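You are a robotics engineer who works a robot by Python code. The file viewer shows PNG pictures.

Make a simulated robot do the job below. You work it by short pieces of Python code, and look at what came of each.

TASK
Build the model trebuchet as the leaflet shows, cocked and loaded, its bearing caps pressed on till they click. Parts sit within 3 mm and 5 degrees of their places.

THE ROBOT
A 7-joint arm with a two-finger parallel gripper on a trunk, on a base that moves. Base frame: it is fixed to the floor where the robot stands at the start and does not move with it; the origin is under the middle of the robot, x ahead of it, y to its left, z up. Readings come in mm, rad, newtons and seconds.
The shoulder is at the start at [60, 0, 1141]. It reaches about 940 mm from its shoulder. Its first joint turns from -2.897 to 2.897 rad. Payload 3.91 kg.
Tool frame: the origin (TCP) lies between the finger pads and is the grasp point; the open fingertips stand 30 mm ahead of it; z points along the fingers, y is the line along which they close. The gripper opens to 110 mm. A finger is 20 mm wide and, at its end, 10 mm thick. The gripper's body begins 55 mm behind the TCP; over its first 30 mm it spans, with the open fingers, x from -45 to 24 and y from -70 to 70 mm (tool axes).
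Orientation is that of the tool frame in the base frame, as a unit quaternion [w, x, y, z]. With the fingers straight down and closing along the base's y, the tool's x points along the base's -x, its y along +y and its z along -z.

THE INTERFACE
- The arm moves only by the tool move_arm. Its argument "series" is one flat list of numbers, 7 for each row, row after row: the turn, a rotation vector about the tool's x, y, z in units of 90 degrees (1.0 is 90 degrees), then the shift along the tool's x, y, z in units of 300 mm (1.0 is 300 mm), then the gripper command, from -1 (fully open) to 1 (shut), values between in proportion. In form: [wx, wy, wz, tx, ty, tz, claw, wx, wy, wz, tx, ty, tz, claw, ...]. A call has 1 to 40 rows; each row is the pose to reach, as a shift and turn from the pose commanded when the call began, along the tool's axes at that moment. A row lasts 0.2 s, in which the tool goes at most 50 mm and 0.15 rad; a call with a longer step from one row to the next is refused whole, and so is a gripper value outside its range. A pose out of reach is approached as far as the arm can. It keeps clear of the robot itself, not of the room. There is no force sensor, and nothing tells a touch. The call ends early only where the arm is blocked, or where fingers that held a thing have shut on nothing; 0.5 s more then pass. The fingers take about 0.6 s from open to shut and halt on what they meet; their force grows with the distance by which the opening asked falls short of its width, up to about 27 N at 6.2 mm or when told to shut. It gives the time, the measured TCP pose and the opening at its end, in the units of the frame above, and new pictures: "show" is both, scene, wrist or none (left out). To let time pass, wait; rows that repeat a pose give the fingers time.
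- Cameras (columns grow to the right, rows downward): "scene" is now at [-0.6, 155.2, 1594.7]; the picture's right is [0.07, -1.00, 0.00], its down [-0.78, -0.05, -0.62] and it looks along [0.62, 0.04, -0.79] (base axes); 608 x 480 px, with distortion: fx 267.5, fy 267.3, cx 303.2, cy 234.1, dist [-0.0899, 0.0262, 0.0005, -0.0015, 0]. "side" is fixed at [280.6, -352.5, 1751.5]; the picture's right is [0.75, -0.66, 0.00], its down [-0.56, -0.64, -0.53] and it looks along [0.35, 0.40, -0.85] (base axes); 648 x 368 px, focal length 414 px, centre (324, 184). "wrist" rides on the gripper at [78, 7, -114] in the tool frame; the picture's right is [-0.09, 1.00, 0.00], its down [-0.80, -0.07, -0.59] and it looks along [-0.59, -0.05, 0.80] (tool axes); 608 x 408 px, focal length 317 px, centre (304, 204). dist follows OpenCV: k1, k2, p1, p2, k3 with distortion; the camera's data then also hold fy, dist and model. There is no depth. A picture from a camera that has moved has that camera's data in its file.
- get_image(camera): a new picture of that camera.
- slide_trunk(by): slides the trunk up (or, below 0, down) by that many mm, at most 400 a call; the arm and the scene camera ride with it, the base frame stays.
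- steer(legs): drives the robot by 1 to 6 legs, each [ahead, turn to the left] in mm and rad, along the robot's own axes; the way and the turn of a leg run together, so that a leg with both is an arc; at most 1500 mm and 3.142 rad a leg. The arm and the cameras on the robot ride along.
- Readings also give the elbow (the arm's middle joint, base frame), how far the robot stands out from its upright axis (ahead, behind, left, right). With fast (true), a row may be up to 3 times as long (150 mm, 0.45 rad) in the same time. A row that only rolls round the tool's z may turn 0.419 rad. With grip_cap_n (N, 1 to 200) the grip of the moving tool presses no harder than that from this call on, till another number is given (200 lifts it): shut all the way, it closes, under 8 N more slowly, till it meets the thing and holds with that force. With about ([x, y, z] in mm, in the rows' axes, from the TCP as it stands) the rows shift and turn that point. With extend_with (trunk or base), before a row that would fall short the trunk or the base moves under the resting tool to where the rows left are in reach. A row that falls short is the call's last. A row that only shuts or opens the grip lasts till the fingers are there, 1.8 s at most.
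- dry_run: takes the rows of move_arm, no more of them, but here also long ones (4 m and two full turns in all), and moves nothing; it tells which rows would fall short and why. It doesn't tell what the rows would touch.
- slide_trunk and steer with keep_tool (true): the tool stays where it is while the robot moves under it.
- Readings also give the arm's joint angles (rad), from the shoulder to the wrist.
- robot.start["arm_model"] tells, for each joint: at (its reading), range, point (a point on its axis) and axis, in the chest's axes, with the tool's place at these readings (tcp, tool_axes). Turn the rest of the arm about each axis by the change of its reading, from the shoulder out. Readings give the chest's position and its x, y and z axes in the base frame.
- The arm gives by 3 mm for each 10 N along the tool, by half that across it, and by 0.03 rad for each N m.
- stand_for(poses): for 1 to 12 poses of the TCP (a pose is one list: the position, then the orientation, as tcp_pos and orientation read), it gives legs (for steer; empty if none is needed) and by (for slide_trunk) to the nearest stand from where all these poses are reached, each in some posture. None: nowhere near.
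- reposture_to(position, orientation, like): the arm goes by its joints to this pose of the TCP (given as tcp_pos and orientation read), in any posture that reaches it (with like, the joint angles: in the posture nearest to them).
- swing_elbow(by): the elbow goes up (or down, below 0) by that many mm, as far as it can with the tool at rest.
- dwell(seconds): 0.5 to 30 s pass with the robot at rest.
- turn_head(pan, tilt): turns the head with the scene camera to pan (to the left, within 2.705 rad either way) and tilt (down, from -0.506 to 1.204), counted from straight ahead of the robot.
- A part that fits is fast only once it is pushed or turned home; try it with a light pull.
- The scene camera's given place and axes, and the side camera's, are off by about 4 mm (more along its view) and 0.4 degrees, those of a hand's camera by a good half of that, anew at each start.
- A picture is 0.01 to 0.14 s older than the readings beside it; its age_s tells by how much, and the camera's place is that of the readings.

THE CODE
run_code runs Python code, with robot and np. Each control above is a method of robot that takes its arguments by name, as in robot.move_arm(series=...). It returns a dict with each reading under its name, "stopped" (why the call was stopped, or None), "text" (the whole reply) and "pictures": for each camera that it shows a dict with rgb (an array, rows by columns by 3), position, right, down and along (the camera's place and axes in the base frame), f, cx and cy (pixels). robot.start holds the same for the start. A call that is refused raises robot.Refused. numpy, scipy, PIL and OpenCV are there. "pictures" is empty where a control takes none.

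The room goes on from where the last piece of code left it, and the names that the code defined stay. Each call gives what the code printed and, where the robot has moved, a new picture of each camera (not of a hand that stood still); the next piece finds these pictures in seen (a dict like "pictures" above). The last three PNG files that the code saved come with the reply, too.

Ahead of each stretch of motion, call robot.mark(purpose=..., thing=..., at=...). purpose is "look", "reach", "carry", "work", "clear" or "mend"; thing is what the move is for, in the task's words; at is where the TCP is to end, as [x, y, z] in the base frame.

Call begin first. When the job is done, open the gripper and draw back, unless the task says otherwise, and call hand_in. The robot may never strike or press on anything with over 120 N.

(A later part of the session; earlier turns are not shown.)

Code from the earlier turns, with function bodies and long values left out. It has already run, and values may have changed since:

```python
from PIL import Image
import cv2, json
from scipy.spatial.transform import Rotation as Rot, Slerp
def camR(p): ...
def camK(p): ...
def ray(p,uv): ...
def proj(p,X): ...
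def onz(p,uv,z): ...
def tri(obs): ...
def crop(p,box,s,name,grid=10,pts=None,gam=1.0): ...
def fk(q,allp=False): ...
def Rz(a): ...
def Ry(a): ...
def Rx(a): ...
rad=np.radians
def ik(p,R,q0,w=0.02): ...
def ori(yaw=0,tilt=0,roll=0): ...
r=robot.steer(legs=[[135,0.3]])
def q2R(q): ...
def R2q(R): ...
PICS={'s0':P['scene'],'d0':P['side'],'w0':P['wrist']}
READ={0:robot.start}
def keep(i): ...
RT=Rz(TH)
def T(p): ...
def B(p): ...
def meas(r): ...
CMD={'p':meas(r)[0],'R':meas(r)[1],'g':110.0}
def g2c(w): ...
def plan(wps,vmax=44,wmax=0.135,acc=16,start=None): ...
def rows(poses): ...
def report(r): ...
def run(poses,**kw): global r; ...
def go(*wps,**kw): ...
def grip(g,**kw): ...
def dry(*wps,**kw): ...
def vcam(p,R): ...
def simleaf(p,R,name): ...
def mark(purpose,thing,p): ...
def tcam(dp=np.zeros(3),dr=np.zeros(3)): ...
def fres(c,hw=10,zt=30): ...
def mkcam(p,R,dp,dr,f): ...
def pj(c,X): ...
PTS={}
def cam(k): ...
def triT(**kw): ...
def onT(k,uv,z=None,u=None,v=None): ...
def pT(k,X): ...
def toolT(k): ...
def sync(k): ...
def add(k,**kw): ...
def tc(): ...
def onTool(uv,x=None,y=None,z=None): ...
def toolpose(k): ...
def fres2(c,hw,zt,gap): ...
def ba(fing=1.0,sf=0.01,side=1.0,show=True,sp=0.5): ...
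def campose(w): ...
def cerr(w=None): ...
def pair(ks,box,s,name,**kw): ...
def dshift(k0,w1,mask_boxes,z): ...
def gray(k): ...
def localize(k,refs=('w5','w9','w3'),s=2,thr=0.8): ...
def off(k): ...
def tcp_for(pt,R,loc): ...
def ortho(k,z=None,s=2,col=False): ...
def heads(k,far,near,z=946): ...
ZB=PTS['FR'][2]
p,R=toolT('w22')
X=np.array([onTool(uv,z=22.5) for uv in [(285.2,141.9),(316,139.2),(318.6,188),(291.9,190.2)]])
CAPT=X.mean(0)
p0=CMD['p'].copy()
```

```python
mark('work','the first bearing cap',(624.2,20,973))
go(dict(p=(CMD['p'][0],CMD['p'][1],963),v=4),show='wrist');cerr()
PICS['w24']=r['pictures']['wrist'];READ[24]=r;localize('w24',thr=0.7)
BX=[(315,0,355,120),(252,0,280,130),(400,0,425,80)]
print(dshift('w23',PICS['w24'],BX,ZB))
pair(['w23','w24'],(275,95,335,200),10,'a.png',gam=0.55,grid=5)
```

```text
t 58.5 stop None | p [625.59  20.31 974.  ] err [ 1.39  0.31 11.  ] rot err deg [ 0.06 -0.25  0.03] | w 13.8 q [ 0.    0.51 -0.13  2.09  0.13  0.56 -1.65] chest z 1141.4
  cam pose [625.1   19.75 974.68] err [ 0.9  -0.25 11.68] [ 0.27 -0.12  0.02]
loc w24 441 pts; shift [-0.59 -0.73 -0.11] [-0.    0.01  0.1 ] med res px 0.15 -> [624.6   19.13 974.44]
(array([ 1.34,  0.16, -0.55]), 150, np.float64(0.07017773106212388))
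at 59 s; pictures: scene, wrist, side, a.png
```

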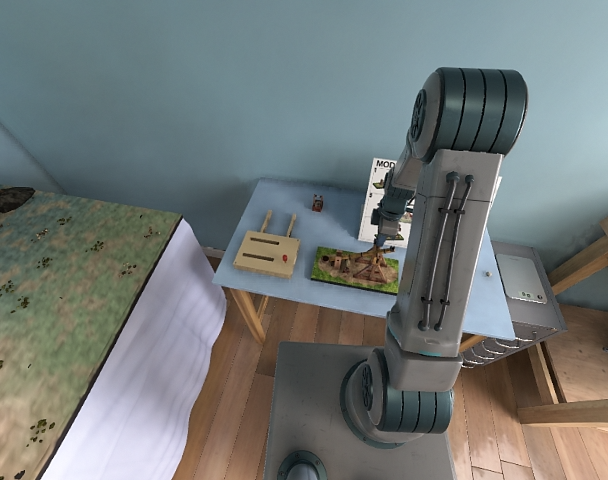

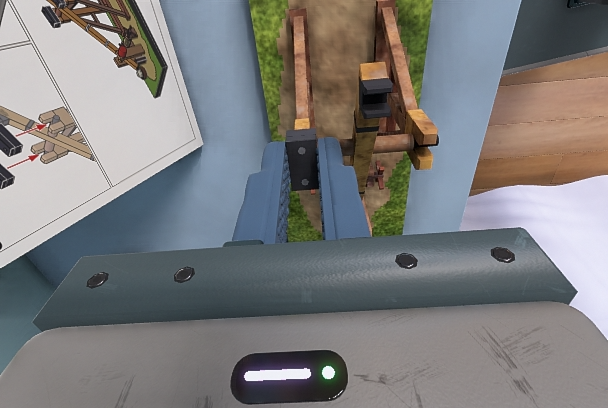

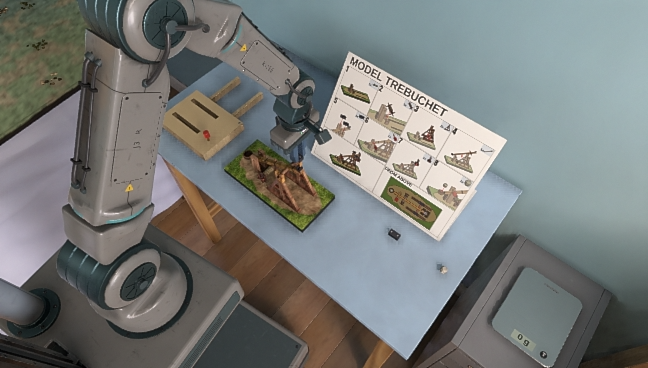

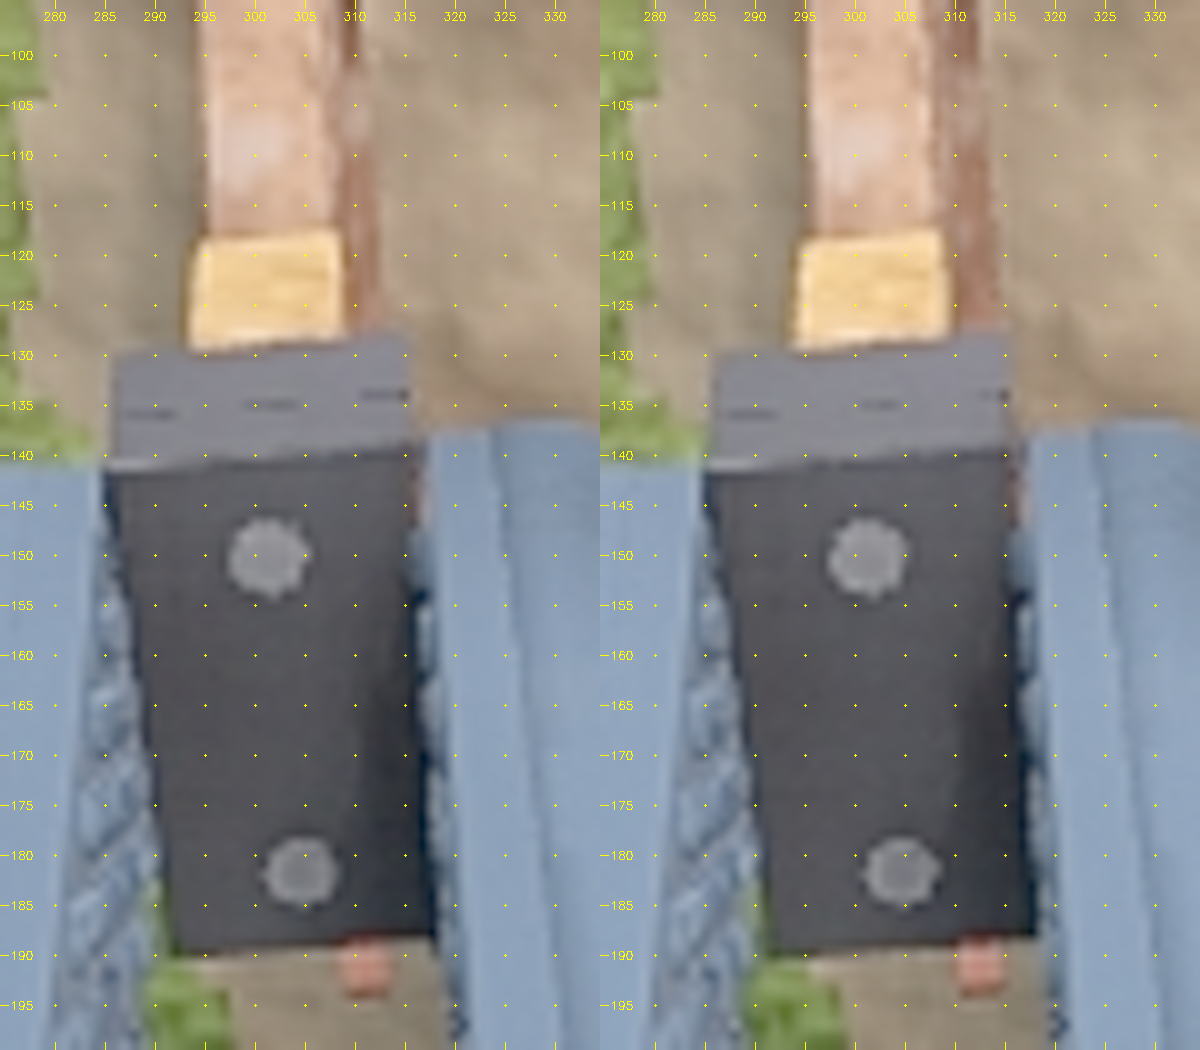

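```python
go(dict(p=(CMD['p'][0],CMD['p'][1],976),v=6),show='wrist');cerr()
PICS['w25']=r['pictures']['wrist'];READ[25]=r;localize('w25',thr=0.7)
print(dshift('w23',PICS['w25'],BX,ZB))
pair(['w24','w25'],(275,95,335,200),10,'a.png',gam=0.55,grid=5)
for k in ('w23','w24','w25'):
    g=PICS[k]['rgb'][112:124,297:306].astype(float).mean(1);print(k,(g[:,0]-g[:,2]).round())
```

```text
t 59.5 stop None | p [623.65  20.2  976.9 ] err [-0.55  0.2   0.9 ] rot err deg [-0.01 -0.16 -0.06] | w 13.8 q [ 0.    0.49 -0.13  2.09  0.12  0.56 -1.65] chest z 1140.2
  cam pose [624.47  19.51 976.48] err [ 0.27 -0.49  0.48] [ 0.2  -0.12  0.04]
loc w25 456 pts; shift [-0.44 -0.77  1.02] [0.03 0.03 0.09] med res px 0.14 -> [623.87  18.88 977.58]
(array([ 0.48, -0.22,  2.75]), 150, np.float64(0.05091290112562774))
w23 [ 74.  78.  79.  80.  81.  85.  97. 112. 122. 127. 128. 128.]
w24 [ 74.  78.  81.  82.  82.  87.  98. 114. 126. 130. 131. 132.]
w25 [ 78.  82.  83.  84.  85.  88.  99. 115. 128. 133. 135. 135.]
at 59 s; pictures: scene, wrist, side, a.png
```

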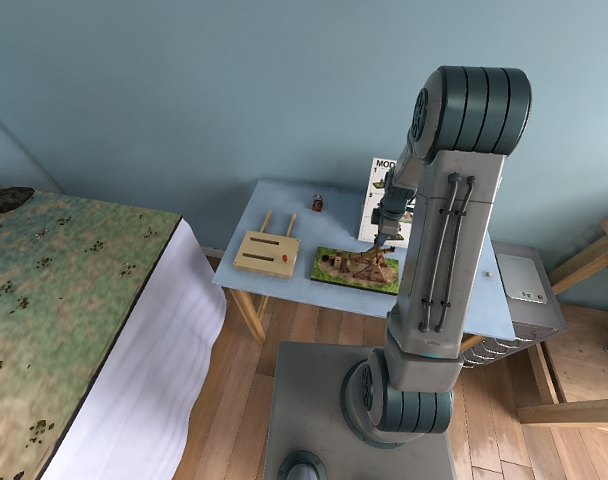

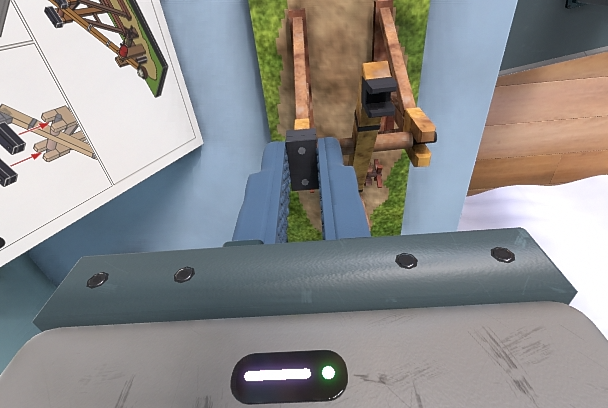

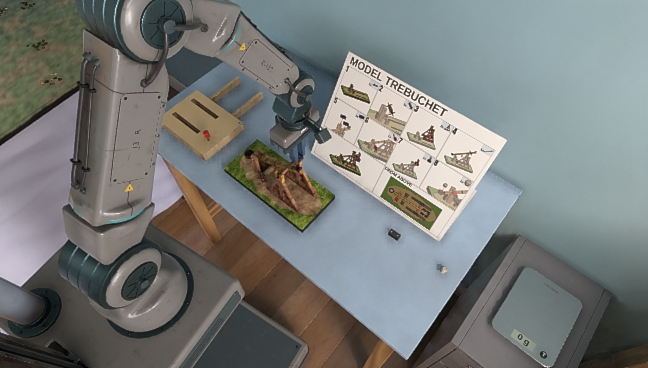

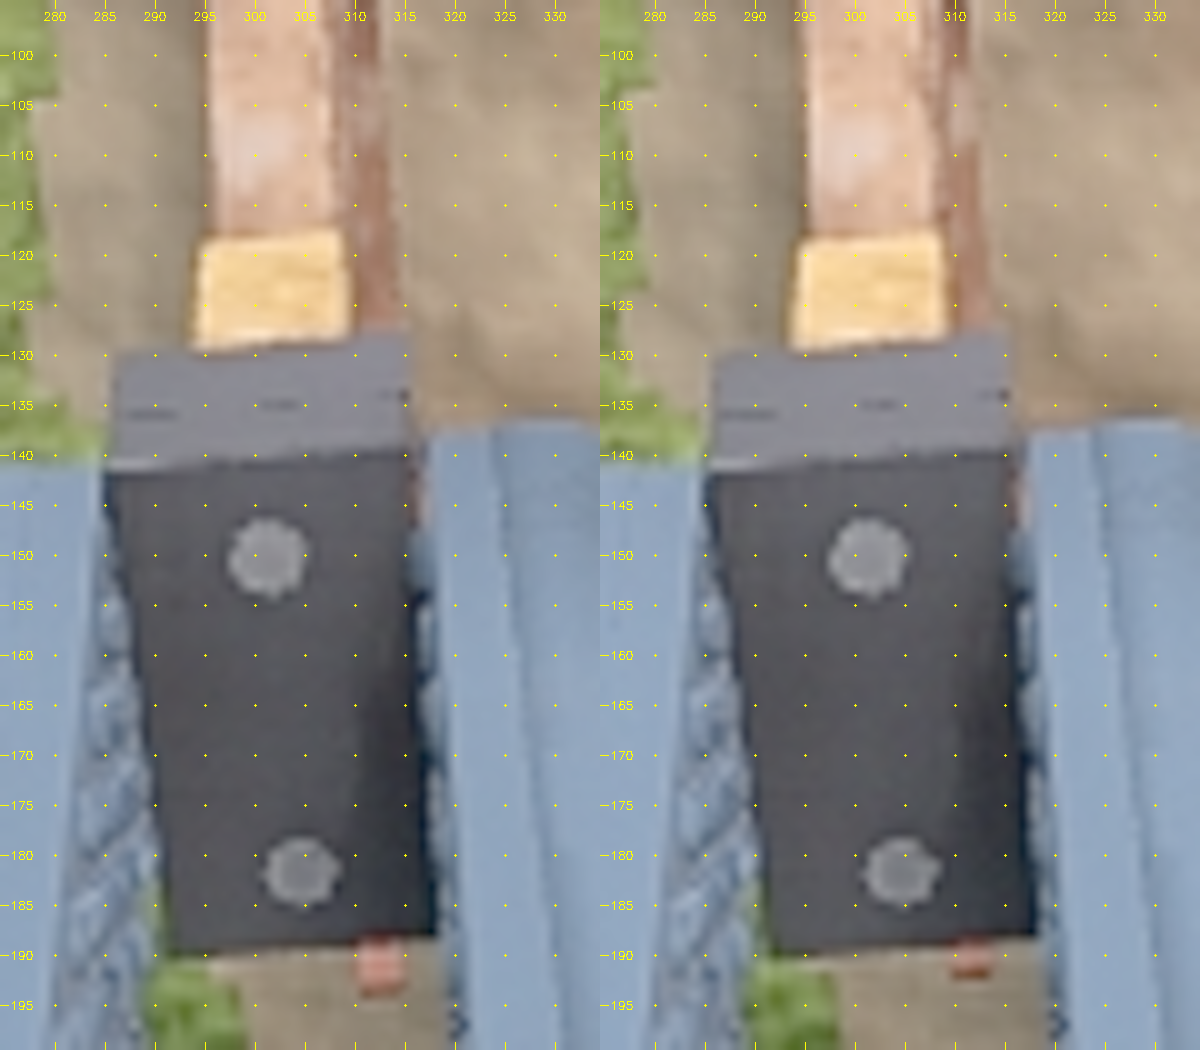

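```python
print('leaflet foot',onT('w20',(140,247),803),onT('w20',(600,105),803), onT('w21',(75,227.5),814.2),onT('w21',(99.8,218.2),814.2))
go(dict(p=(CMD['p'][0],CMD['p'][1]+0.3,971.5),v=6))
mark('clear','the first bearing cap',CMD['p']+[0,0,45])
grip(26)
mark('reach','the second bearing cap',(670.1,-251.8,836))
p0=CMD['p'].copy();tg=np.array([670.1,-251.8,835.8])-[0,-0.5,0.9];Rg=Ry(rad(-0.2))@ori(91.1)
go(dict(p=p0+[0,0,15],v=20),dict(p=(p0[0],p0[1],1030),r=(25,50)),dict(p=(tg[0]-8,tg[1],1000),R=Rg,g=34,r=(110,80)),dict(p=tg+[0,0,40],r=20),dict(p=tg,v=16))
```

```text
leaflet foot [ 727.04 -286.83  803.  ] [728.68  44.43 803.  ] [ 670.23 -260.91  814.2 ] [ 669.86 -242.97  814.2 ]
t 59.9 stop None | p [625.74  21.3  973.9 ] err [1.54 1.   2.4 ] rot err deg [-0.09 -0.07  0.03] | w 13.8 q [ 0.    0.5  -0.13  2.09  0.12  0.56 -1.65] chest z 1140.5
t 60.5 stop None | p [624.46  20.89 971.6 ] err [0.26 0.59 0.1 ] rot err deg [-0.09 -0.07  0.19] | w 26.1 q [ 0.    0.5  -0.13  2.1   0.12  0.55 -1.65] chest z 1140.3
t 63.8 stop None | p [ 670.43 -251.61  835.3 ] err [ 0.33 -0.31  0.4 ] rot err deg [-0.02 -0.12  0.17] | w 32.1 q [ 0.56  0.97 -0.11  1.65  0.19  0.52 -2.24] chest z 1142.6
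at 64 s; pictures: scene, wrist, side
```

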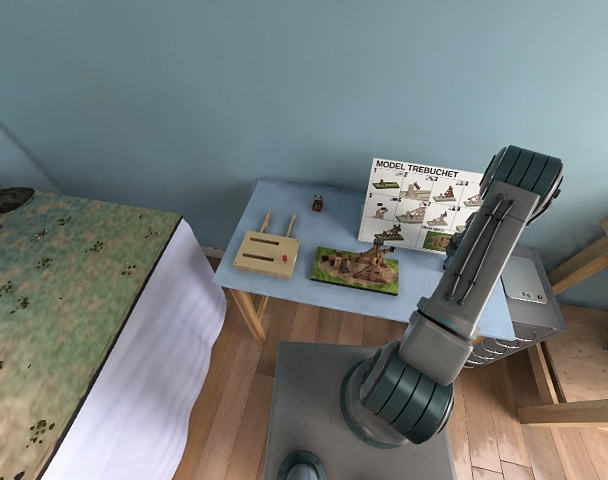

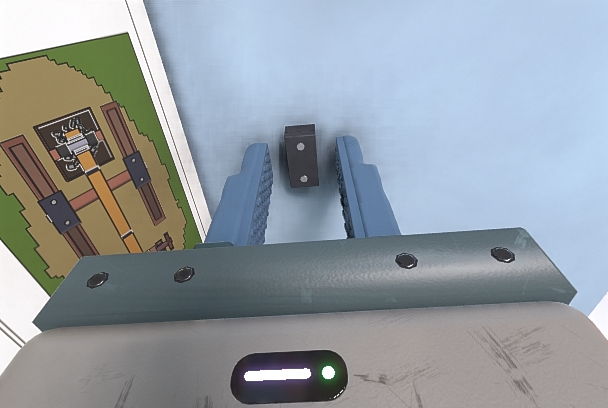

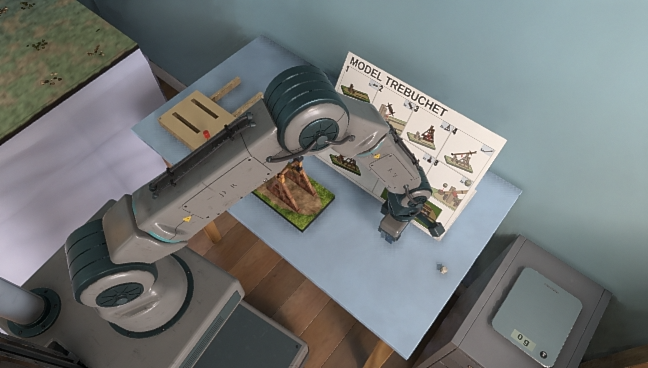

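```python
keep(26);cerr(PICS['w26'])
crop(PICS['w26'],(0,90,190,260),6,'b.png',gam=0.7)
grip(0)
mark('carry','the second bearing cap',(562,22,973))
p0=CMD['p'].copy()
go(dict(p=p0+[0,0,25],v=25,r=10),dict(p=(645,-215,1015),r=(70,70)),dict(p=(558,21.8,1030),R=ori(89.7),r=(45,15)),dict(p=(561.6,21.8,992),v=18),show='wrist');cerr()
PICS['w27']=r['pictures']['wrist'];READ[27]=r;localize('w27',thr=0.7)
pair(['w22','w27'],(275,95,335,200),10,'a.png',gam=0.55,grid=5)
```

```text
cam pose [ 670.82 -251.47  835.63] err [ 0.72 -0.17  0.73] [0.02 0.15 0.24]
t 64.3 stop None | p [ 671.87 -250.82  836.  ] err [1.77 0.48 1.1 ] rot err deg [-0.02 -0.12  0.17] | w 13.7 q [ 0.56  0.97 -0.11  1.65  0.19  0.53 -2.23] chest z 1142.7
t 67.4 stop None | p [563.03  21.4  991.8 ] err [ 1.43 -0.4  -0.2 ] rot err deg [0.03 0.32 0.19] | w 13.7 q [-0.02  0.35 -0.14  2.28  0.09  0.52 -1.62] chest z 1140.5
  cam pose [562.49  21.88 992.1 ] err [0.89 0.08 0.1 ] [0.1  0.32 0.17]
loc w27 329 pts; shift [-0.46 -1.    0.52] [0.01 0.01 0.03] med res px 0.22 -> [562.14  20.79 992.55]
at 67 s; pictures: scene, wrist, side, b.png, a.png
```

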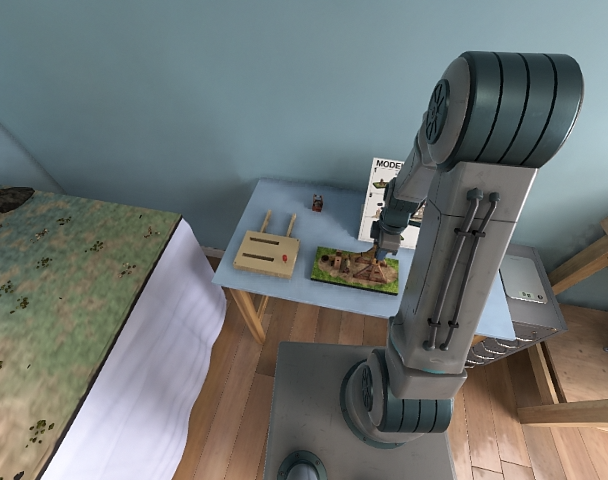

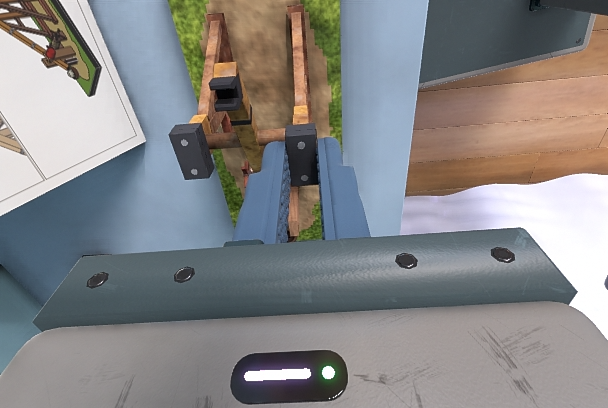

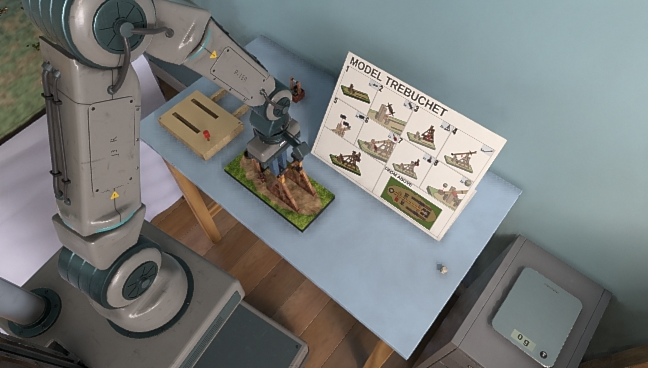

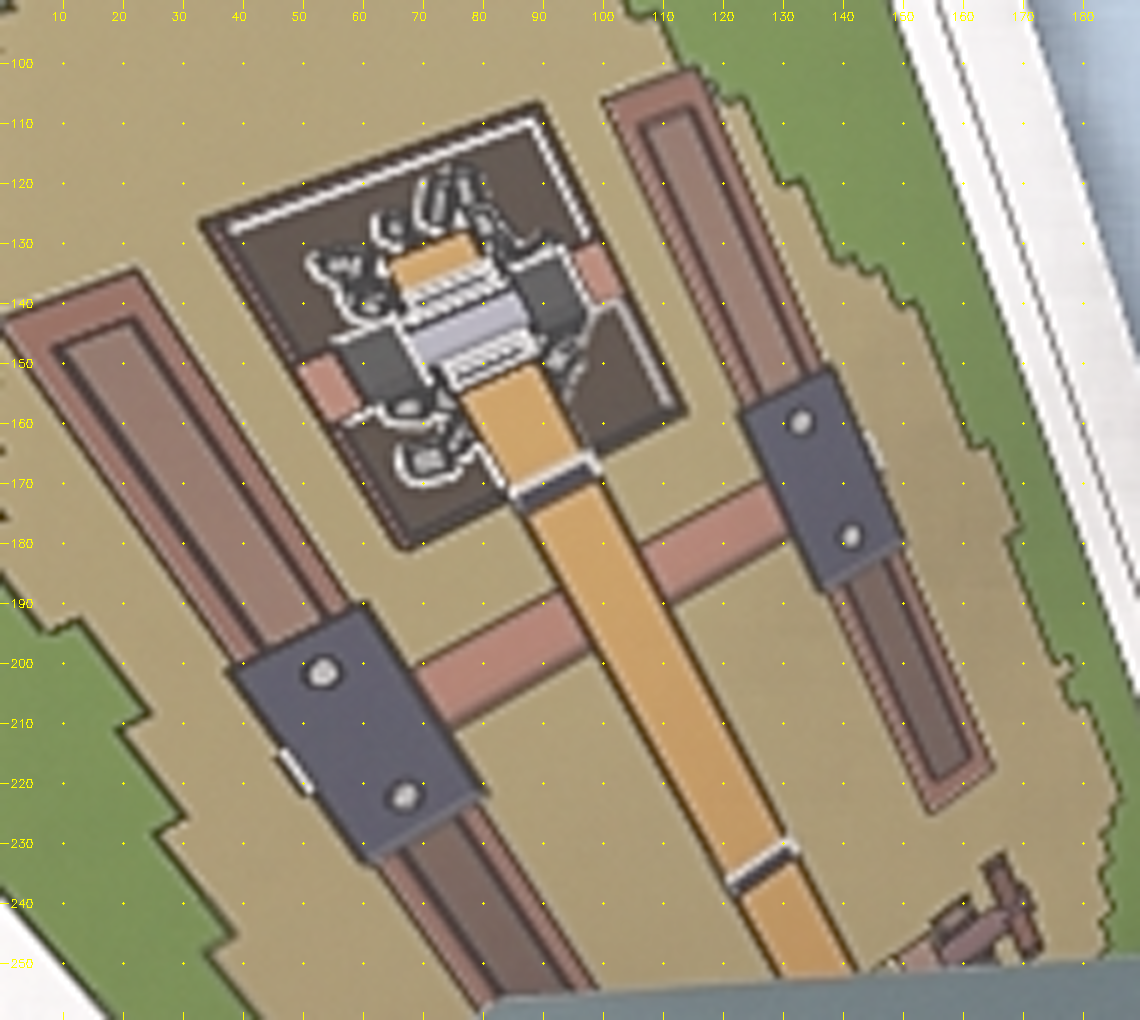

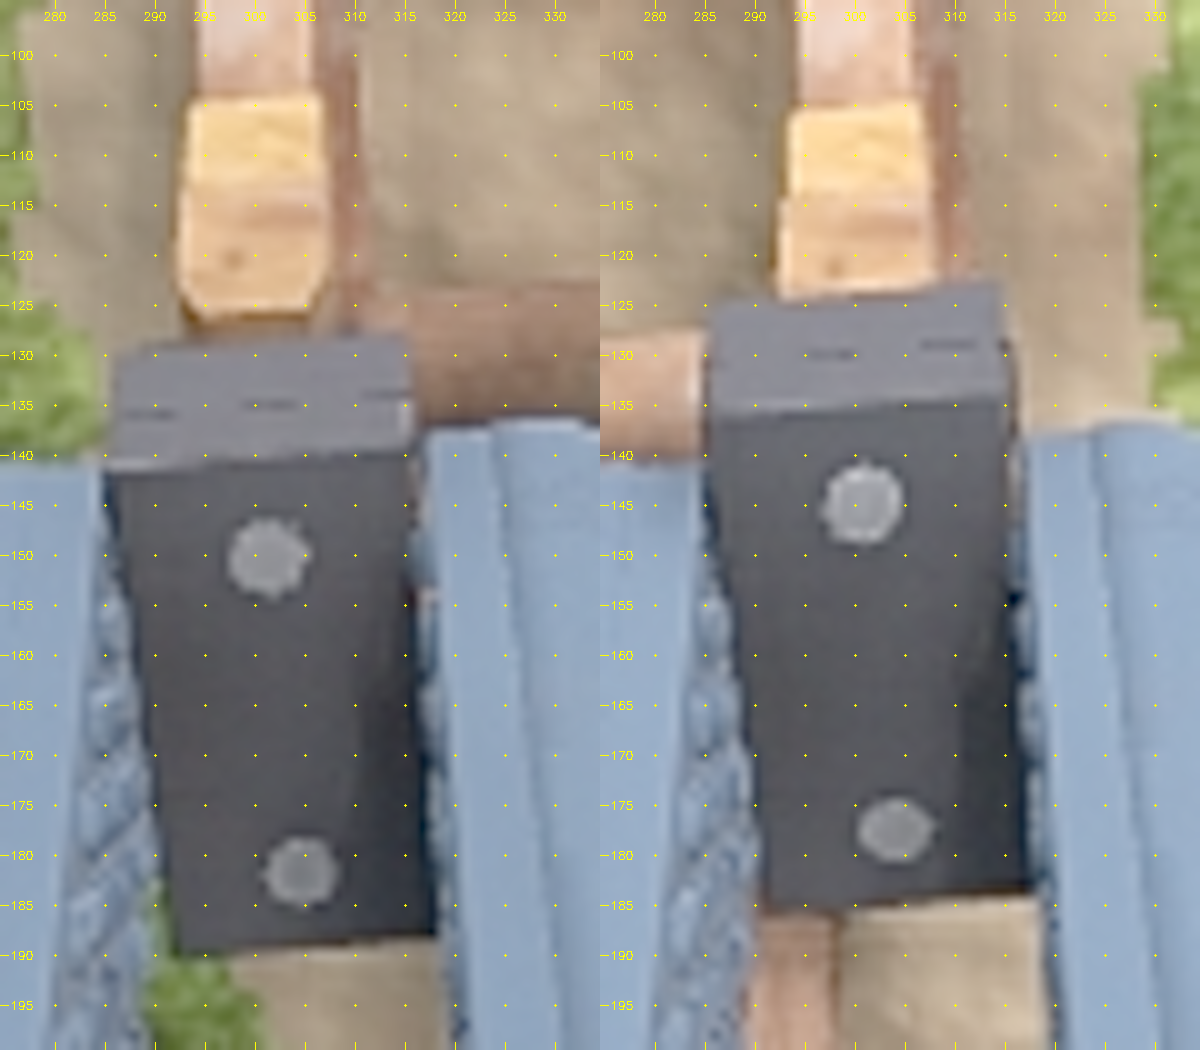

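```python
keep(27)
X=np.array([onTool(uv,z=21.5) for uv in [(300.8,144.9),(304.0,177.5)]]);p,R=toolT('w27');c=p+R@(X.mean(0)+[0,0,12.5])
h=(onT('w27',(293.3,105.3),916.8)+onT('w27',(306.7,104.3),916.8))/2+[0,11.2,0]
print(X,c,h);d=h-c;assert np.abs(d[:2]).max()<3.5
p0=CMD['p']+[d[0],d[1],0]
go(dict(p=p0+[0,0,-7],r=3,v=8),dict(p=(p0[0],p0[1],972),v=5),show='wrist');cerr()
z=campose(r['pictures']['wrist'])[0][2];assert z<976.5
mark('work','the second bearing cap',(p0[0],p0[1],973))
go(dict(p=(p0[0],p0[1],963.5),v=4),show='wrist');cerr()
PICS['w28']=r['pictures']['wrist'];READ[28]=r
go(dict(p=(p0[0],p0[1],975.7),v=6),show='wrist');cerr()
PICS['w29']=r['pictures']['wrist'];READ[29]=r
localize('w28',thr=0.7);localize('w29',thr=0.7)
pair(['w28','w29'],(275,95,335,200),10,'a.png',gam=0.55,grid=5)
for k in ('w28','w29'):
    g=PICS[k]['rgb'][108:122,297:306].astype(float).mean(1);print(k,(g[:,0]-g[:,2]).round())
```

```text
[[11.03  0.26 21.5 ]
 [-6.99  0.11 21.5 ]] [561.76  18.82 958.55] [562.27  20.96 916.8 ]
t 68.5 stop None | p [562.51  24.61 974.7 ] err [0.4  0.66 2.7 ] rot err deg [-0.07  0.09  0.1 ] | w 13.7 q [-0.01  0.4  -0.12  2.29  0.1   0.46 -1.62] chest z 1140.6
  cam pose [561.06  23.62 974.74] err [-1.05 -0.33  2.74] [-0.03  0.13  0.15]
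t 69.4 stop None | p [562.6  24.5 974.3] err [ 0.48  0.55 10.8 ] rot err deg [-0.09 -0.07  0.19] | w 13.7 q [-0.01  0.4  -0.12  2.29  0.11  0.46 -1.62] chest z 1139.7
  cam pose [561.96  23.22 973.95] err [-0.16 -0.72 10.45] [ 0.11 -0.06  0.08]
t 70.4 stop None | p [563.23  24.7  976.8 ] err [1.12 0.76 1.1 ] rot err deg [-0.15  0.17  0.19] | w 13.7 q [-0.01  0.39 -0.12  2.29  0.1   0.47 -1.62] chest z 1140.1
  cam pose [563.12  23.36 977.26] err [ 1.01 -0.58  1.56] [0.06 0.23 0.09]
loc w28 345 pts; shift [ 0.51 -0.93  0.07] [ 0.02 -0.01  0.03] med res px 0.25 -> [562.59  22.55 974.09]
loc w29 348 pts; shift [-0.17 -1.05  0.59] [0.04 0.   0.07] med res px 0.25 -> [562.97  22.58 977.76]
w28 [ 80.  82.  84.  85.  87.  97. 112. 124. 131. 133. 134. 134. 132. 127.]
w29 [ 85.  88.  90.  90.  93. 102. 114. 129. 137. 141. 141. 140. 140. 134.]
at 70 s; pictures: scene, wrist, side, a.png
```

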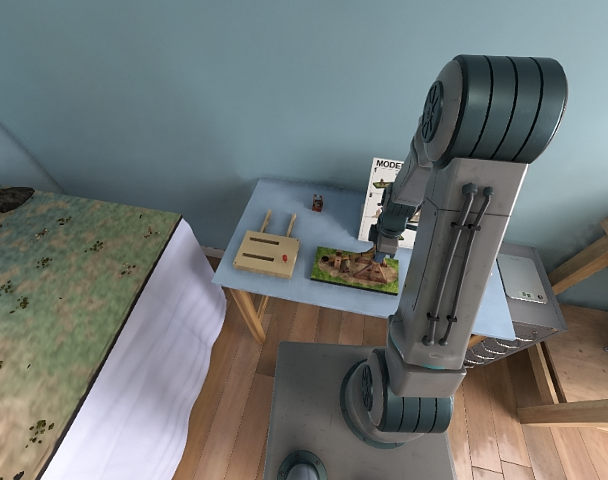

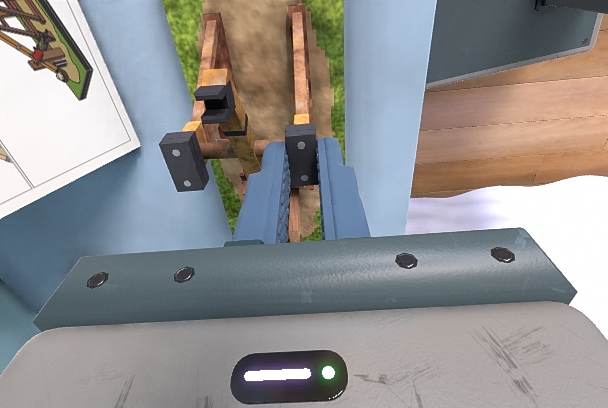

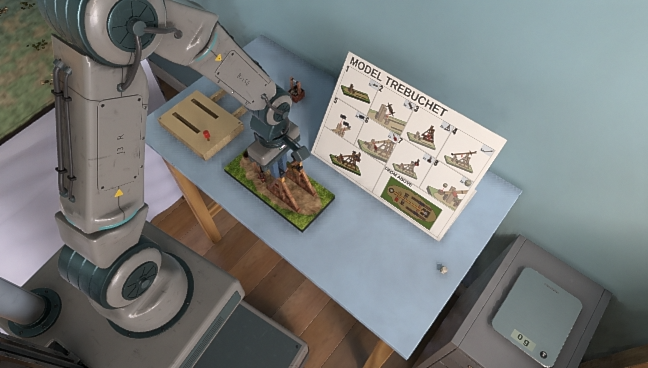

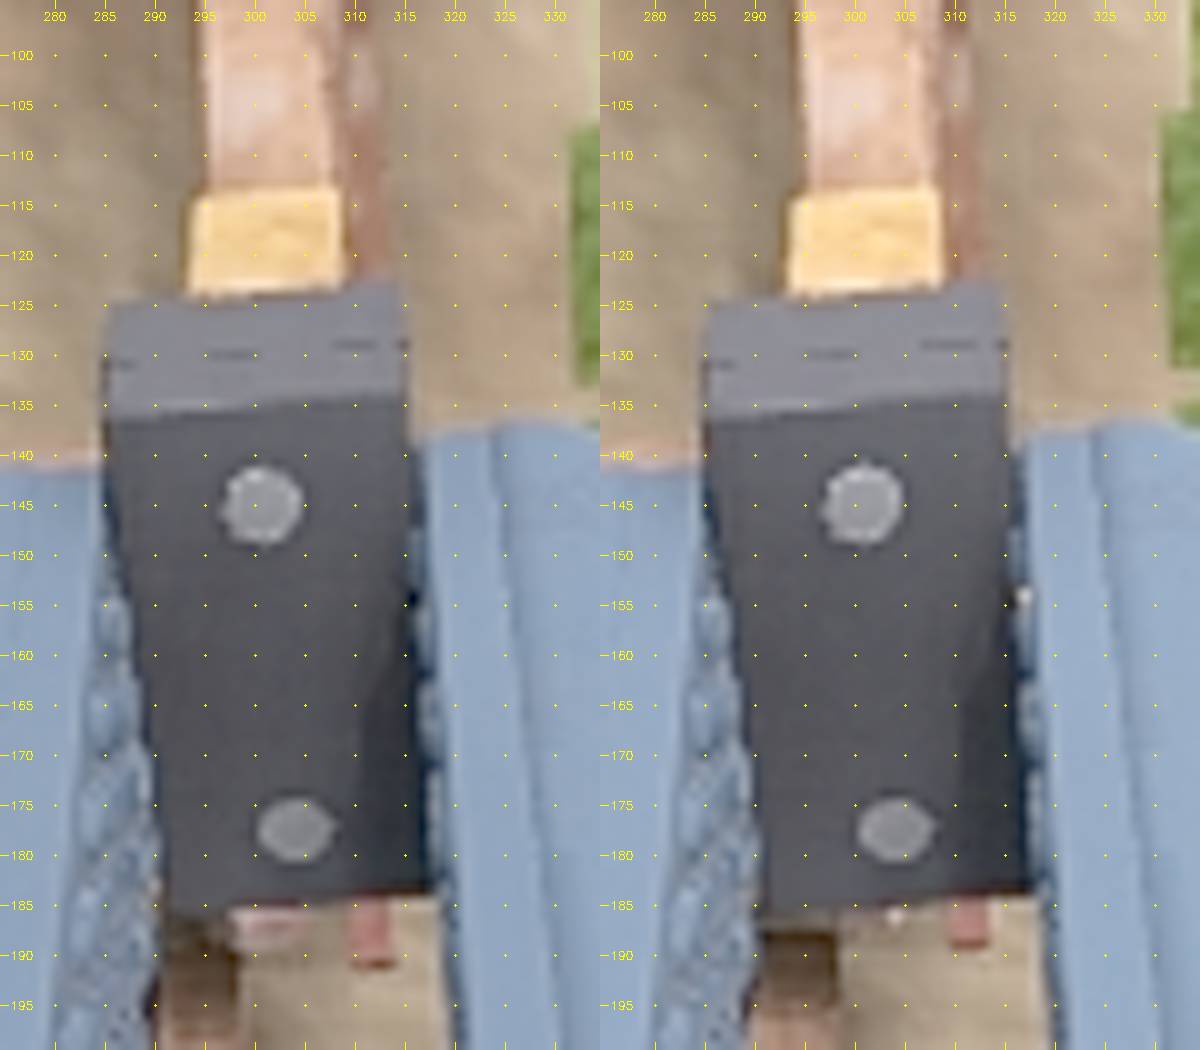

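```python
keep(29)
go(dict(p=(CMD['p'][0],CMD['p'][1],971.5),v=6))
mark('clear','the second bearing cap',CMD['p']+[0,0,45])
grip(26)
im=PICS['w21']['rgb'][::-1,::-1];im2=PICS['w20']['rgb'][::-1,::-1]
crop(im2,(20,165,215,265),7,'a.png',grid=0,gam=0.8)
crop(PICS['d27'],(195,122,220,147),24,'/tmp/1.bmp',grid=5);crop(PICS['s27'],(272,245,297,270),24,'/tmp/2.bmp',grid=5);crop(PICS['w1'],(583,78,608,103),24,'/tmp/3.bmp',grid=5)
Image.fromarray(np.hstack([np.array(Image.open(f'/tmp/{i}.bmp')) for i in (1,2,3)])).save('b.png')
# plan view of the leaflet, rectified from the side camera
src=np.float32([(390.5,176),(442,210),(429.3,229.5),(379.7,195.7)]);dst=np.float32([(0,0),(1136,0),(1136,520),(0,520)])
Image.fromarray(cv2.warpPerspective(PICS['d27']['rgb'].astype(np.uint8),cv2.getPerspectiveTransform(src,dst),(1136,520),flags=cv2.INTER_CUBIC)).save('c.png')
```

```text
t 70.9 stop None | p [563.24  23.39 973.9 ] err [ 1.12 -0.56  2.4 ] rot err deg [-0.14  0.34  0.19] | w 13.7 q [-0.01  0.4  -0.12  2.29  0.1   0.46 -1.62] chest z 1140.3
t 71.4 stop None | p [562.23  23.44 973.6 ] err [ 0.12 -0.51  2.1 ] rot err deg [-0.14  0.34  0.19] | w 25.6 q [-0.01  0.4  -0.12  2.29  0.1   0.46 -1.62] chest z 1140.2
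at 71 s; pictures: scene, wrist, side, a.png, b.png, c.png
```

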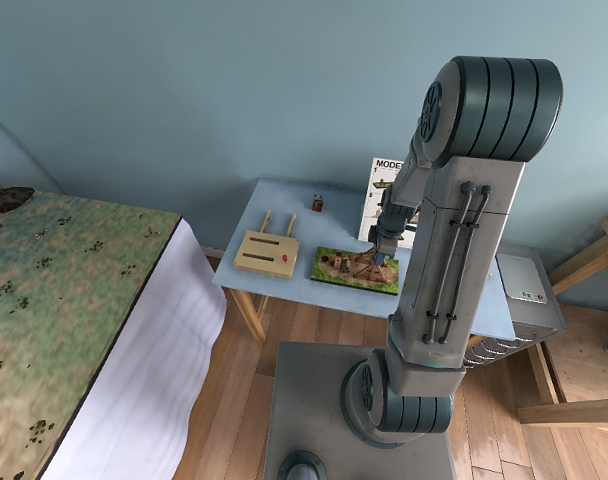

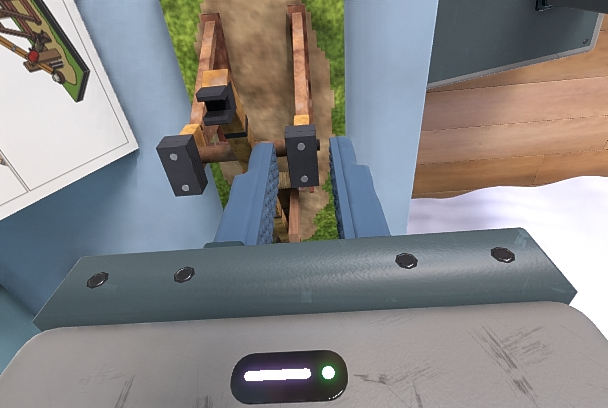

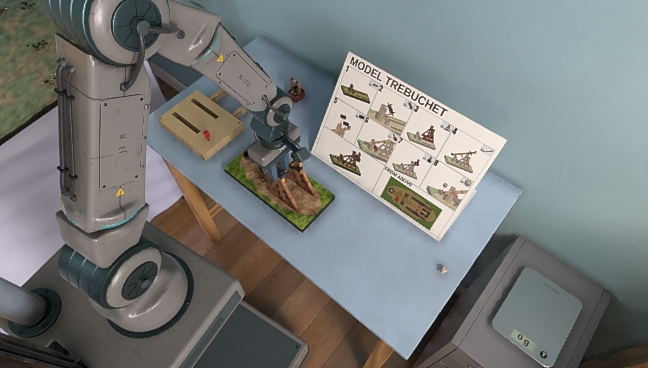

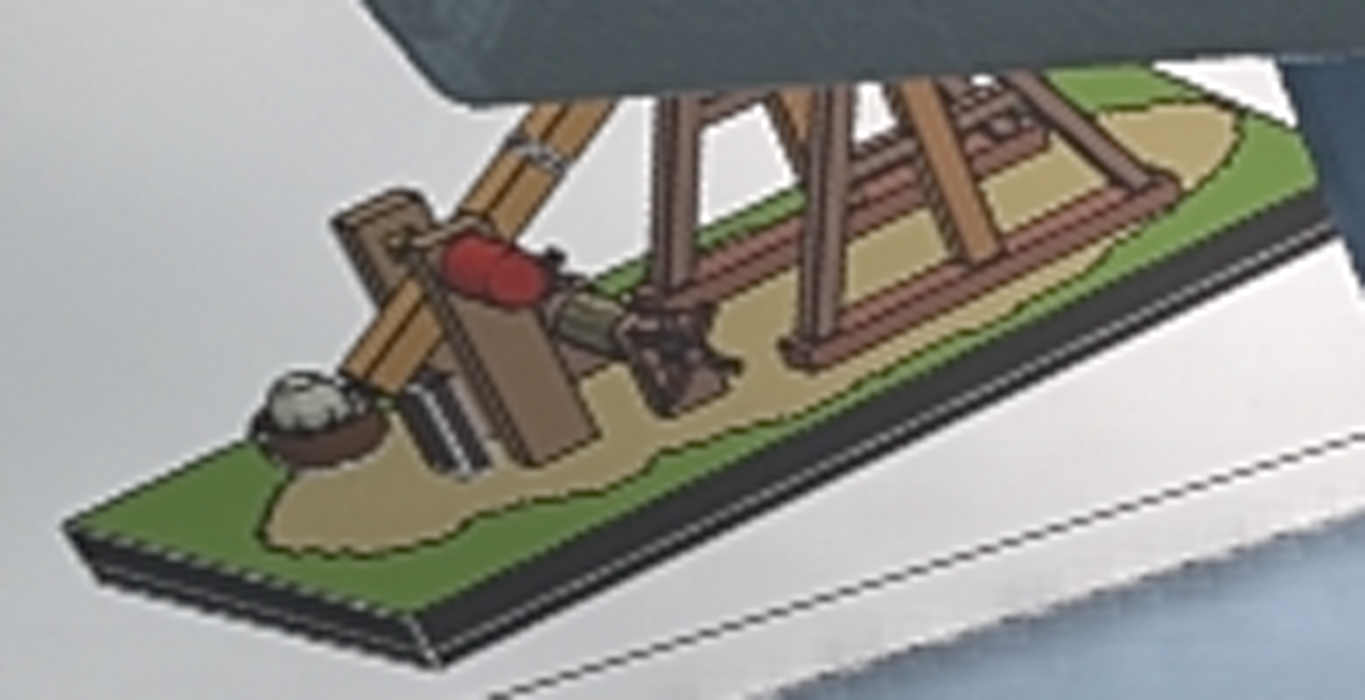

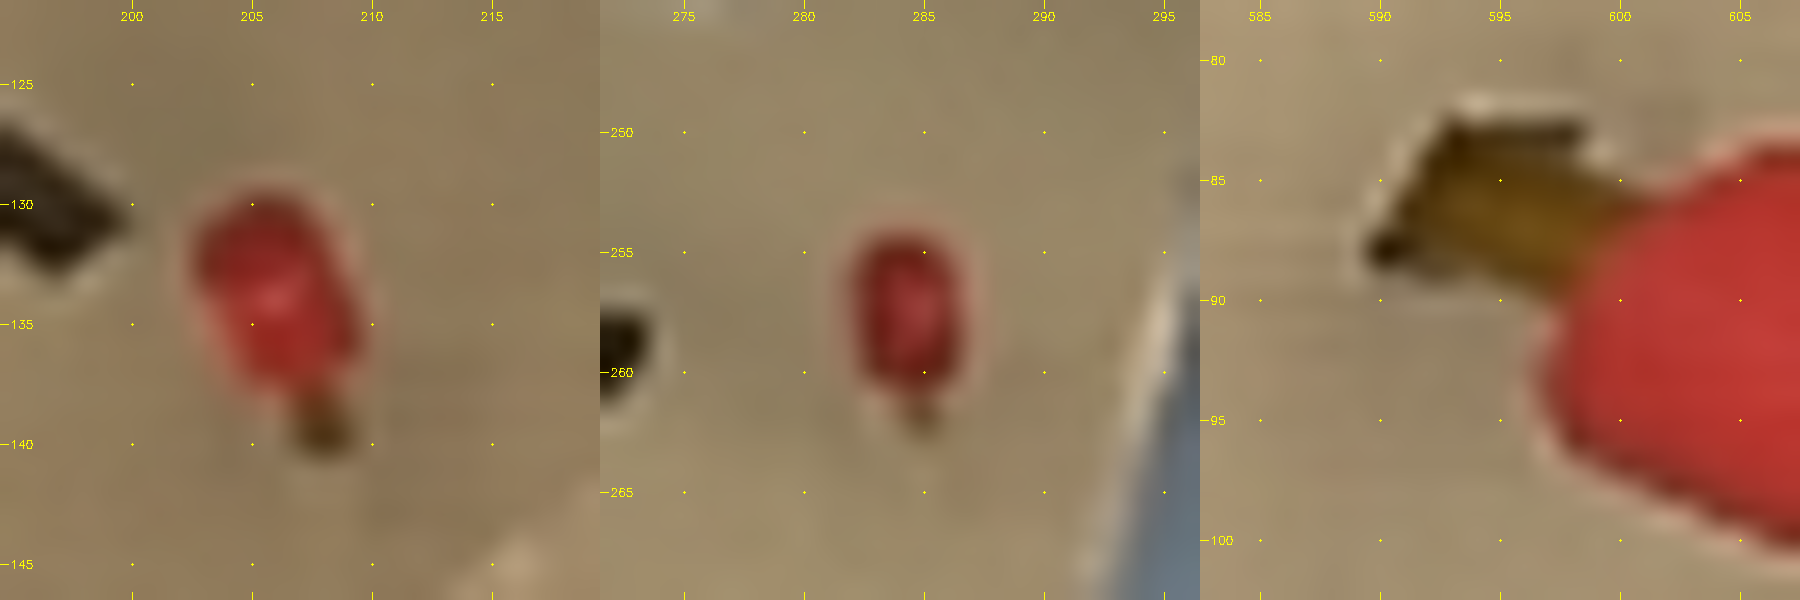

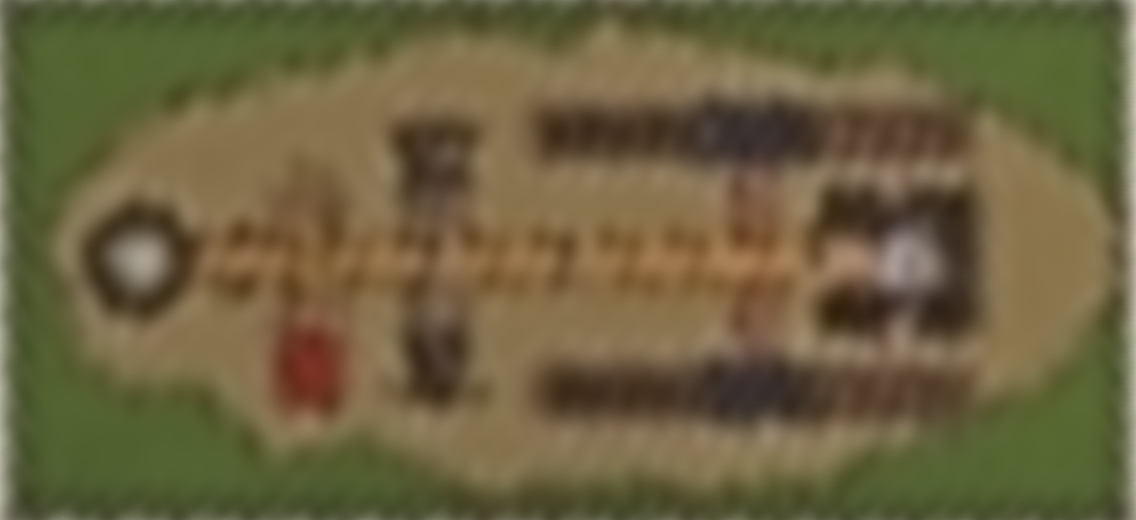

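```python
keep(30);localize('w30',thr=0.7)
print(PTS['pinfoot'],onT('d1',(206,133.5),v=307),onT('d1',(206,133.5),u=564.3),onT('s6',(284.6,257.5),u=564.3),onT('w1',(594.3,85.7),832.6))
print('holes',[onT('w6',uv,u=577.3) for uv in [(378.3,161),(399,159.3),(403,168.8),(381.8,171)]],PTS['hole'],PTS['hole2'],PTS['post1d'],PTS['post2c'])
def chestT(r):
    return T(r['chest position']),RT.T@np.array(r['chest axes']).T
def ikT(p,R,q0=None,dz=0,du=0):
    c,A=chestT(r);q,e,er=ik(A.T@(np.array(p)-c-[du,0,dz]),A.T@R,np.array(r['joint angles']) if q0 is None else q0);return q,round(e,1),round(er,3)
KZ=860
for beta in (25,30,35):
    loc=np.array([0,0,21.])
    Rpick=ori(0,beta-90);Rins=ori(0,beta)
    print(beta,'pick',ikT(tcp_for((564.3,307,KZ),Rpick,loc),Rpick),ikT(tcp_for((564.3,307,KZ),ori(45,beta-90),loc),ori(45,beta-90)))
    for dz,du in ((0,0),(-100,0),(0,-80)):
        print('   ins',dz,du,ikT(tcp_for((517,132.4,878.5),Rins,loc),Rins,dz=dz,du=du),ikT(tcp_for((566,132.4,878.5),Rins,loc),Rins,dz=dz,du=du))
```

```text
loc w30 408 pts; shift [-0.23 -1.63  0.76] [0.08 0.01 0.01] med res px 0.2 -> [563.11  22.61 973.41]
[564.3  306.94 832.55] [564.93 307.   858.95] [564.3  305.72 860.59] [564.3  305.52 859.97] [564.56 307.47 832.6 ]
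holes [array([577.3 , 128.78, 874.92]), array([577.3 , 136.08, 875.04]), array([577.3 , 135.84, 881.59]), array([577.3 , 128.65, 881.8 ])] [577.35 132.34 878.3 ] [603.69 132.29 877.81] [577.01 122.9  888.47] [602.85 140.91 888.47]
25 pick (array([-0.34,  1.36, -0.  ,  1.02,  0.45,  1.82,  0.34]), np.float64(0.0), np.float64(0.0)) (array([-0.61,  1.45, -0.09,  0.8 , -0.01,  2.01, -0.1 ]), np.float64(0.6), np.float64(0.016))
   ins 0 0 (array([-0.35,  0.58,  0.02,  2.57,  0.63, -0.39, -0.12]), np.float64(3.8), np.float64(0.069)) (array([-0.28,  0.61,  0.  ,  2.48,  0.48, -0.39, -0.06]), np.float64(0.0), np.float64(0.0))
   ins -100 0 (array([-0.36,  0.22,  0.  ,  2.57, -1.35,  0.22,  1.82]), np.float64(3.7), np.float64(0.074)) (array([-0.28,  0.28, -0.  ,  2.49,  1.41, -0.18, -1.02]), np.float64(0.0), np.float64(0.0))
   ins 0 -80 (array([-0.24,  0.62,  0.  ,  2.4 ,  0.52, -0.33, -0.14]), np.float64(0.0), np.float64(0.0)) (array([-0.19,  0.66,  0.  ,  2.26,  0.64, -0.24, -0.32]), np.float64(0.0), np.float64(0.0))
30 pick (array([-0.35,  1.3 , -0.  ,  1.1 ,  0.42,  1.72,  0.32]), np.float64(0.0), np.float64(0.0)) (array([-0.57,  1.39, -0.  ,  0.89, -0.07,  1.91, -0.06]), np.float64(0.0), np.float64(0.0))
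   ins 0 0 (array([-0.39,  0.6 ,  0.03,  2.57,  0.74, -0.46, -0.16]), np.float64(7.1), np.float64(0.127)) (array([-0.31,  0.63,  0.  ,  2.53,  0.44, -0.54,  0.01]), np.float64(0.0), np.float64(0.0))
   ins -100 0 (array([-0.39,  0.23,  0.01,  2.57, -1.45,  0.28,  1.97]), np.float64(6.9), np.float64(0.141)) (array([-0.31,  0.28,  0.  ,  2.54,  0.95, -0.27, -0.53]), np.float64(0.0), np.float64(0.0))
   ins 0 -80 (array([-0.26,  0.64,  0.  ,  2.44,  0.45, -0.47, -0.05]), np.float64(0.0), np.float64(0.0)) (array([-0.21,  0.67,  0.  ,  2.3 ,  0.5 , -0.38, -0.16]), np.float64(0.0), np.float64(0.0))
35 pick (array([-0.35,  1.24, -0.  ,  1.18,  0.4 ,  1.61,  0.32]), np.float64(0.0), np.float64(0.0)) (array([-0.57,  1.32, -0.  ,  1.  , -0.06,  1.78, -0.06]), np.float64(0.0), np.float64(0.0))
   ins 0 0 (array([-0.45,  0.63,  0.03,  2.57,  0.83, -0.56, -0.17]), np.float64(10.1), np.float64(0.179)) (array([-0.33,  0.67,  0.  ,  2.56,  0.43, -0.69,  0.06]), np.float64(0.0), np.float64(0.0))
   ins -100 0 (array([-1.36,  0.42, -1.01,  2.57,  0.38,  0.03,  0.25]), np.float64(10.1), np.float64(0.204)) (array([-0.33,  0.3 ,  0.01,  2.57,  0.87, -0.36, -0.42]), np.float64(1.8), np.float64(0.033))
   ins 0 -80 (array([-0.29,  0.67,  0.  ,  2.48,  0.43, -0.62,  0.01]), np.float64(0.0), np.float64(0.0)) (array([-0.23,  0.69,  0.  ,  2.35,  0.44, -0.52, -0.08]), np.float64(0.0), np.float64(0.0))
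at 71 s; pictures: none, as the robot has not moved
```

```python
KN=np.array([-5,0,22.]);KP=np.array([564.4,307.2,859.7])
for beta,phi in ((30,30),(35,30),(35,40),(30,40)):
    Rpick=ori(phi,beta-90);Rins=Rx(rad(-phi))@ori(0,beta)
    print(beta,phi,'pick',ikT(tcp_for(KP,Rpick,KN),Rpick))
    q=ikT(tcp_for(KP,Rpick,KN),Rpick)[0]
    st=dict(p=tcp_for(KP,Rpick,KN),R=Rpick,g=0)
    ps=plan([dict(p=st['p']+[0,0,55],r=(15,40)),dict(p=tcp_for((515,132.4,878.5),Rins,KN),R=Rins),dict(p=tcp_for((566,132.4,878.5),Rins,KN))],start=st)
    for i,(p,R,g) in enumerate(ps):
        q,e,er=ikT(p,R,q)
        if i>=len(ps)-9 and i%2==len(ps)%2-1 or i>len(ps)-6: print('    ',p,q,e,er)
```

```text
30 30 pick (array([-0.49,  1.37, -0.  ,  0.92,  0.1 ,  1.9 ,  0.09]), np.float64(0.0), np.float64(0.0))
     [535.24 219.32 909.57] [-0.55  0.75 -0.    1.95 -0.36  0.86  0.68] 0.0 0.0
     [522.35 190.82 903.5 ] [-0.59  0.68 -0.    2.16 -0.73  0.65  1.15] 0.0 0.0
     [509.46 162.32 897.44] [-0.64  0.68 -0.    2.35 -1.3   0.61  1.86] 0.0 0.0
     [503.01 148.07 894.41] [-0.67  0.71 -0.    2.43 -1.55  0.67  2.21] 0.0 0.0
     [516.18 140.68 892.83] [-0.65  0.73 -0.    2.43 -1.66  0.72  2.32] 0.0 0.0
     [540.62 140.68 892.83] [-0.6   0.74 -0.    2.38 -1.66  0.72  2.25] 0.0 0.0
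     [550.67 140.68 892.83] [-0.58  0.74 -0.    2.36 -1.66  0.72  2.22] 0.0 0.0
35 30 pick (array([-0.5 ,  1.3 , -0.  ,  1.02,  0.1 ,  1.77,  0.08]), np.float64(0.0), np.float64(0.0))
     [533.93 218.62 909.52] [-0.57  0.72 -0.    2.01 -0.44  0.77  0.76] 0.0 0.0
     [521.01 190.12 903.04] [-0.61  0.67 -0.    2.22 -0.9   0.59  1.33] 0.0 0.0
     [508.09 161.62 896.55] [-0.67  0.69 -0.    2.39 -1.49  0.63  2.07] 0.0 0.0
     [501.64 147.37 893.31] [-0.7   0.73 -0.    2.47 -1.7   0.73  2.38] 0.0 0.0
     [514.8  139.98 891.62] [-0.68  0.76 -0.    2.47 -1.79  0.8   2.48] 0.0 0.0
     [539.24 139.98 891.62] [-0.62  0.76 -0.    2.42 -1.8   0.79  2.41] 0.0 0.0
     [549.29 139.98 891.62] [-0.6   0.77 -0.    2.4  -1.8   0.79  2.38] 0.0 0.0
35 40 pick (array([-0.54,  1.3 , -0.  ,  1.01, -0.01,  1.78, -0.01]), np.float64(0.0), np.float64(0.0))
     [533.25 220.78 908.69] [-0.63  0.76 -0.    1.97 -0.55  0.87  0.78] 0.0 0.0
     [520.58 192.28 901.96] [-0.67  0.73 -0.    2.17 -0.92  0.74  1.3 ] 0.0 0.0
     [507.91 163.78 895.22] [-0.73  0.75 -0.    2.33 -1.34  0.77  1.9 ] 0.0 0.0
     [501.57 149.53 891.85] [-0.76  0.8  -0.    2.39 -1.5   0.84  2.17] 0.0 0.0
     [514.8  142.14 890.11] [-0.73  0.82 -0.    2.39 -1.58  0.89  2.27] 0.0 0.0
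     [539.24 142.14 890.11] [-0.68  0.83 -0.    2.34 -1.6   0.89  2.21] 0.0 0.0
     [549.29 142.14 890.11] [-0.66  0.83 -0.    2.32 -1.61  0.89  2.19] 0.0 0.0
30 40 pick (array([-0.54,  1.38, -0.  ,  0.9 , -0.01,  1.91, -0.01]), np.float64(0.0), np.float64(0.0))
     [534.5  221.68 908.66] [-0.61  0.79 -0.    1.91 -0.47  0.96  0.71] 0.0 0.0
     [521.87 193.18 902.32] [-0.65  0.74 -0.    2.11 -0.79  0.79  1.16] 0.0 0.0
     [509.25 164.68 895.99] [-0.7   0.75 -0.    2.28 -1.19  0.76  1.74] 0.0 0.0
     [502.94 150.43 892.82] [-0.73  0.78 -0.    2.35 -1.37  0.8   2.02] 0.0 0.0
     [516.19 143.04 891.18] [-0.71  0.8  -0.    2.35 -1.46  0.84  2.13] 0.0 0.0
     [540.62 143.04 891.18] [-0.66  0.81 -0.    2.3  -1.48  0.85  2.07] 0.0 0.0
     [550.67 143.04 891.18] [-0.64  0.81 -0.    2.28 -1.48  0.85  2.04] 0.0 0.0
at 71 s; pictures: none, as the robot has not moved
```

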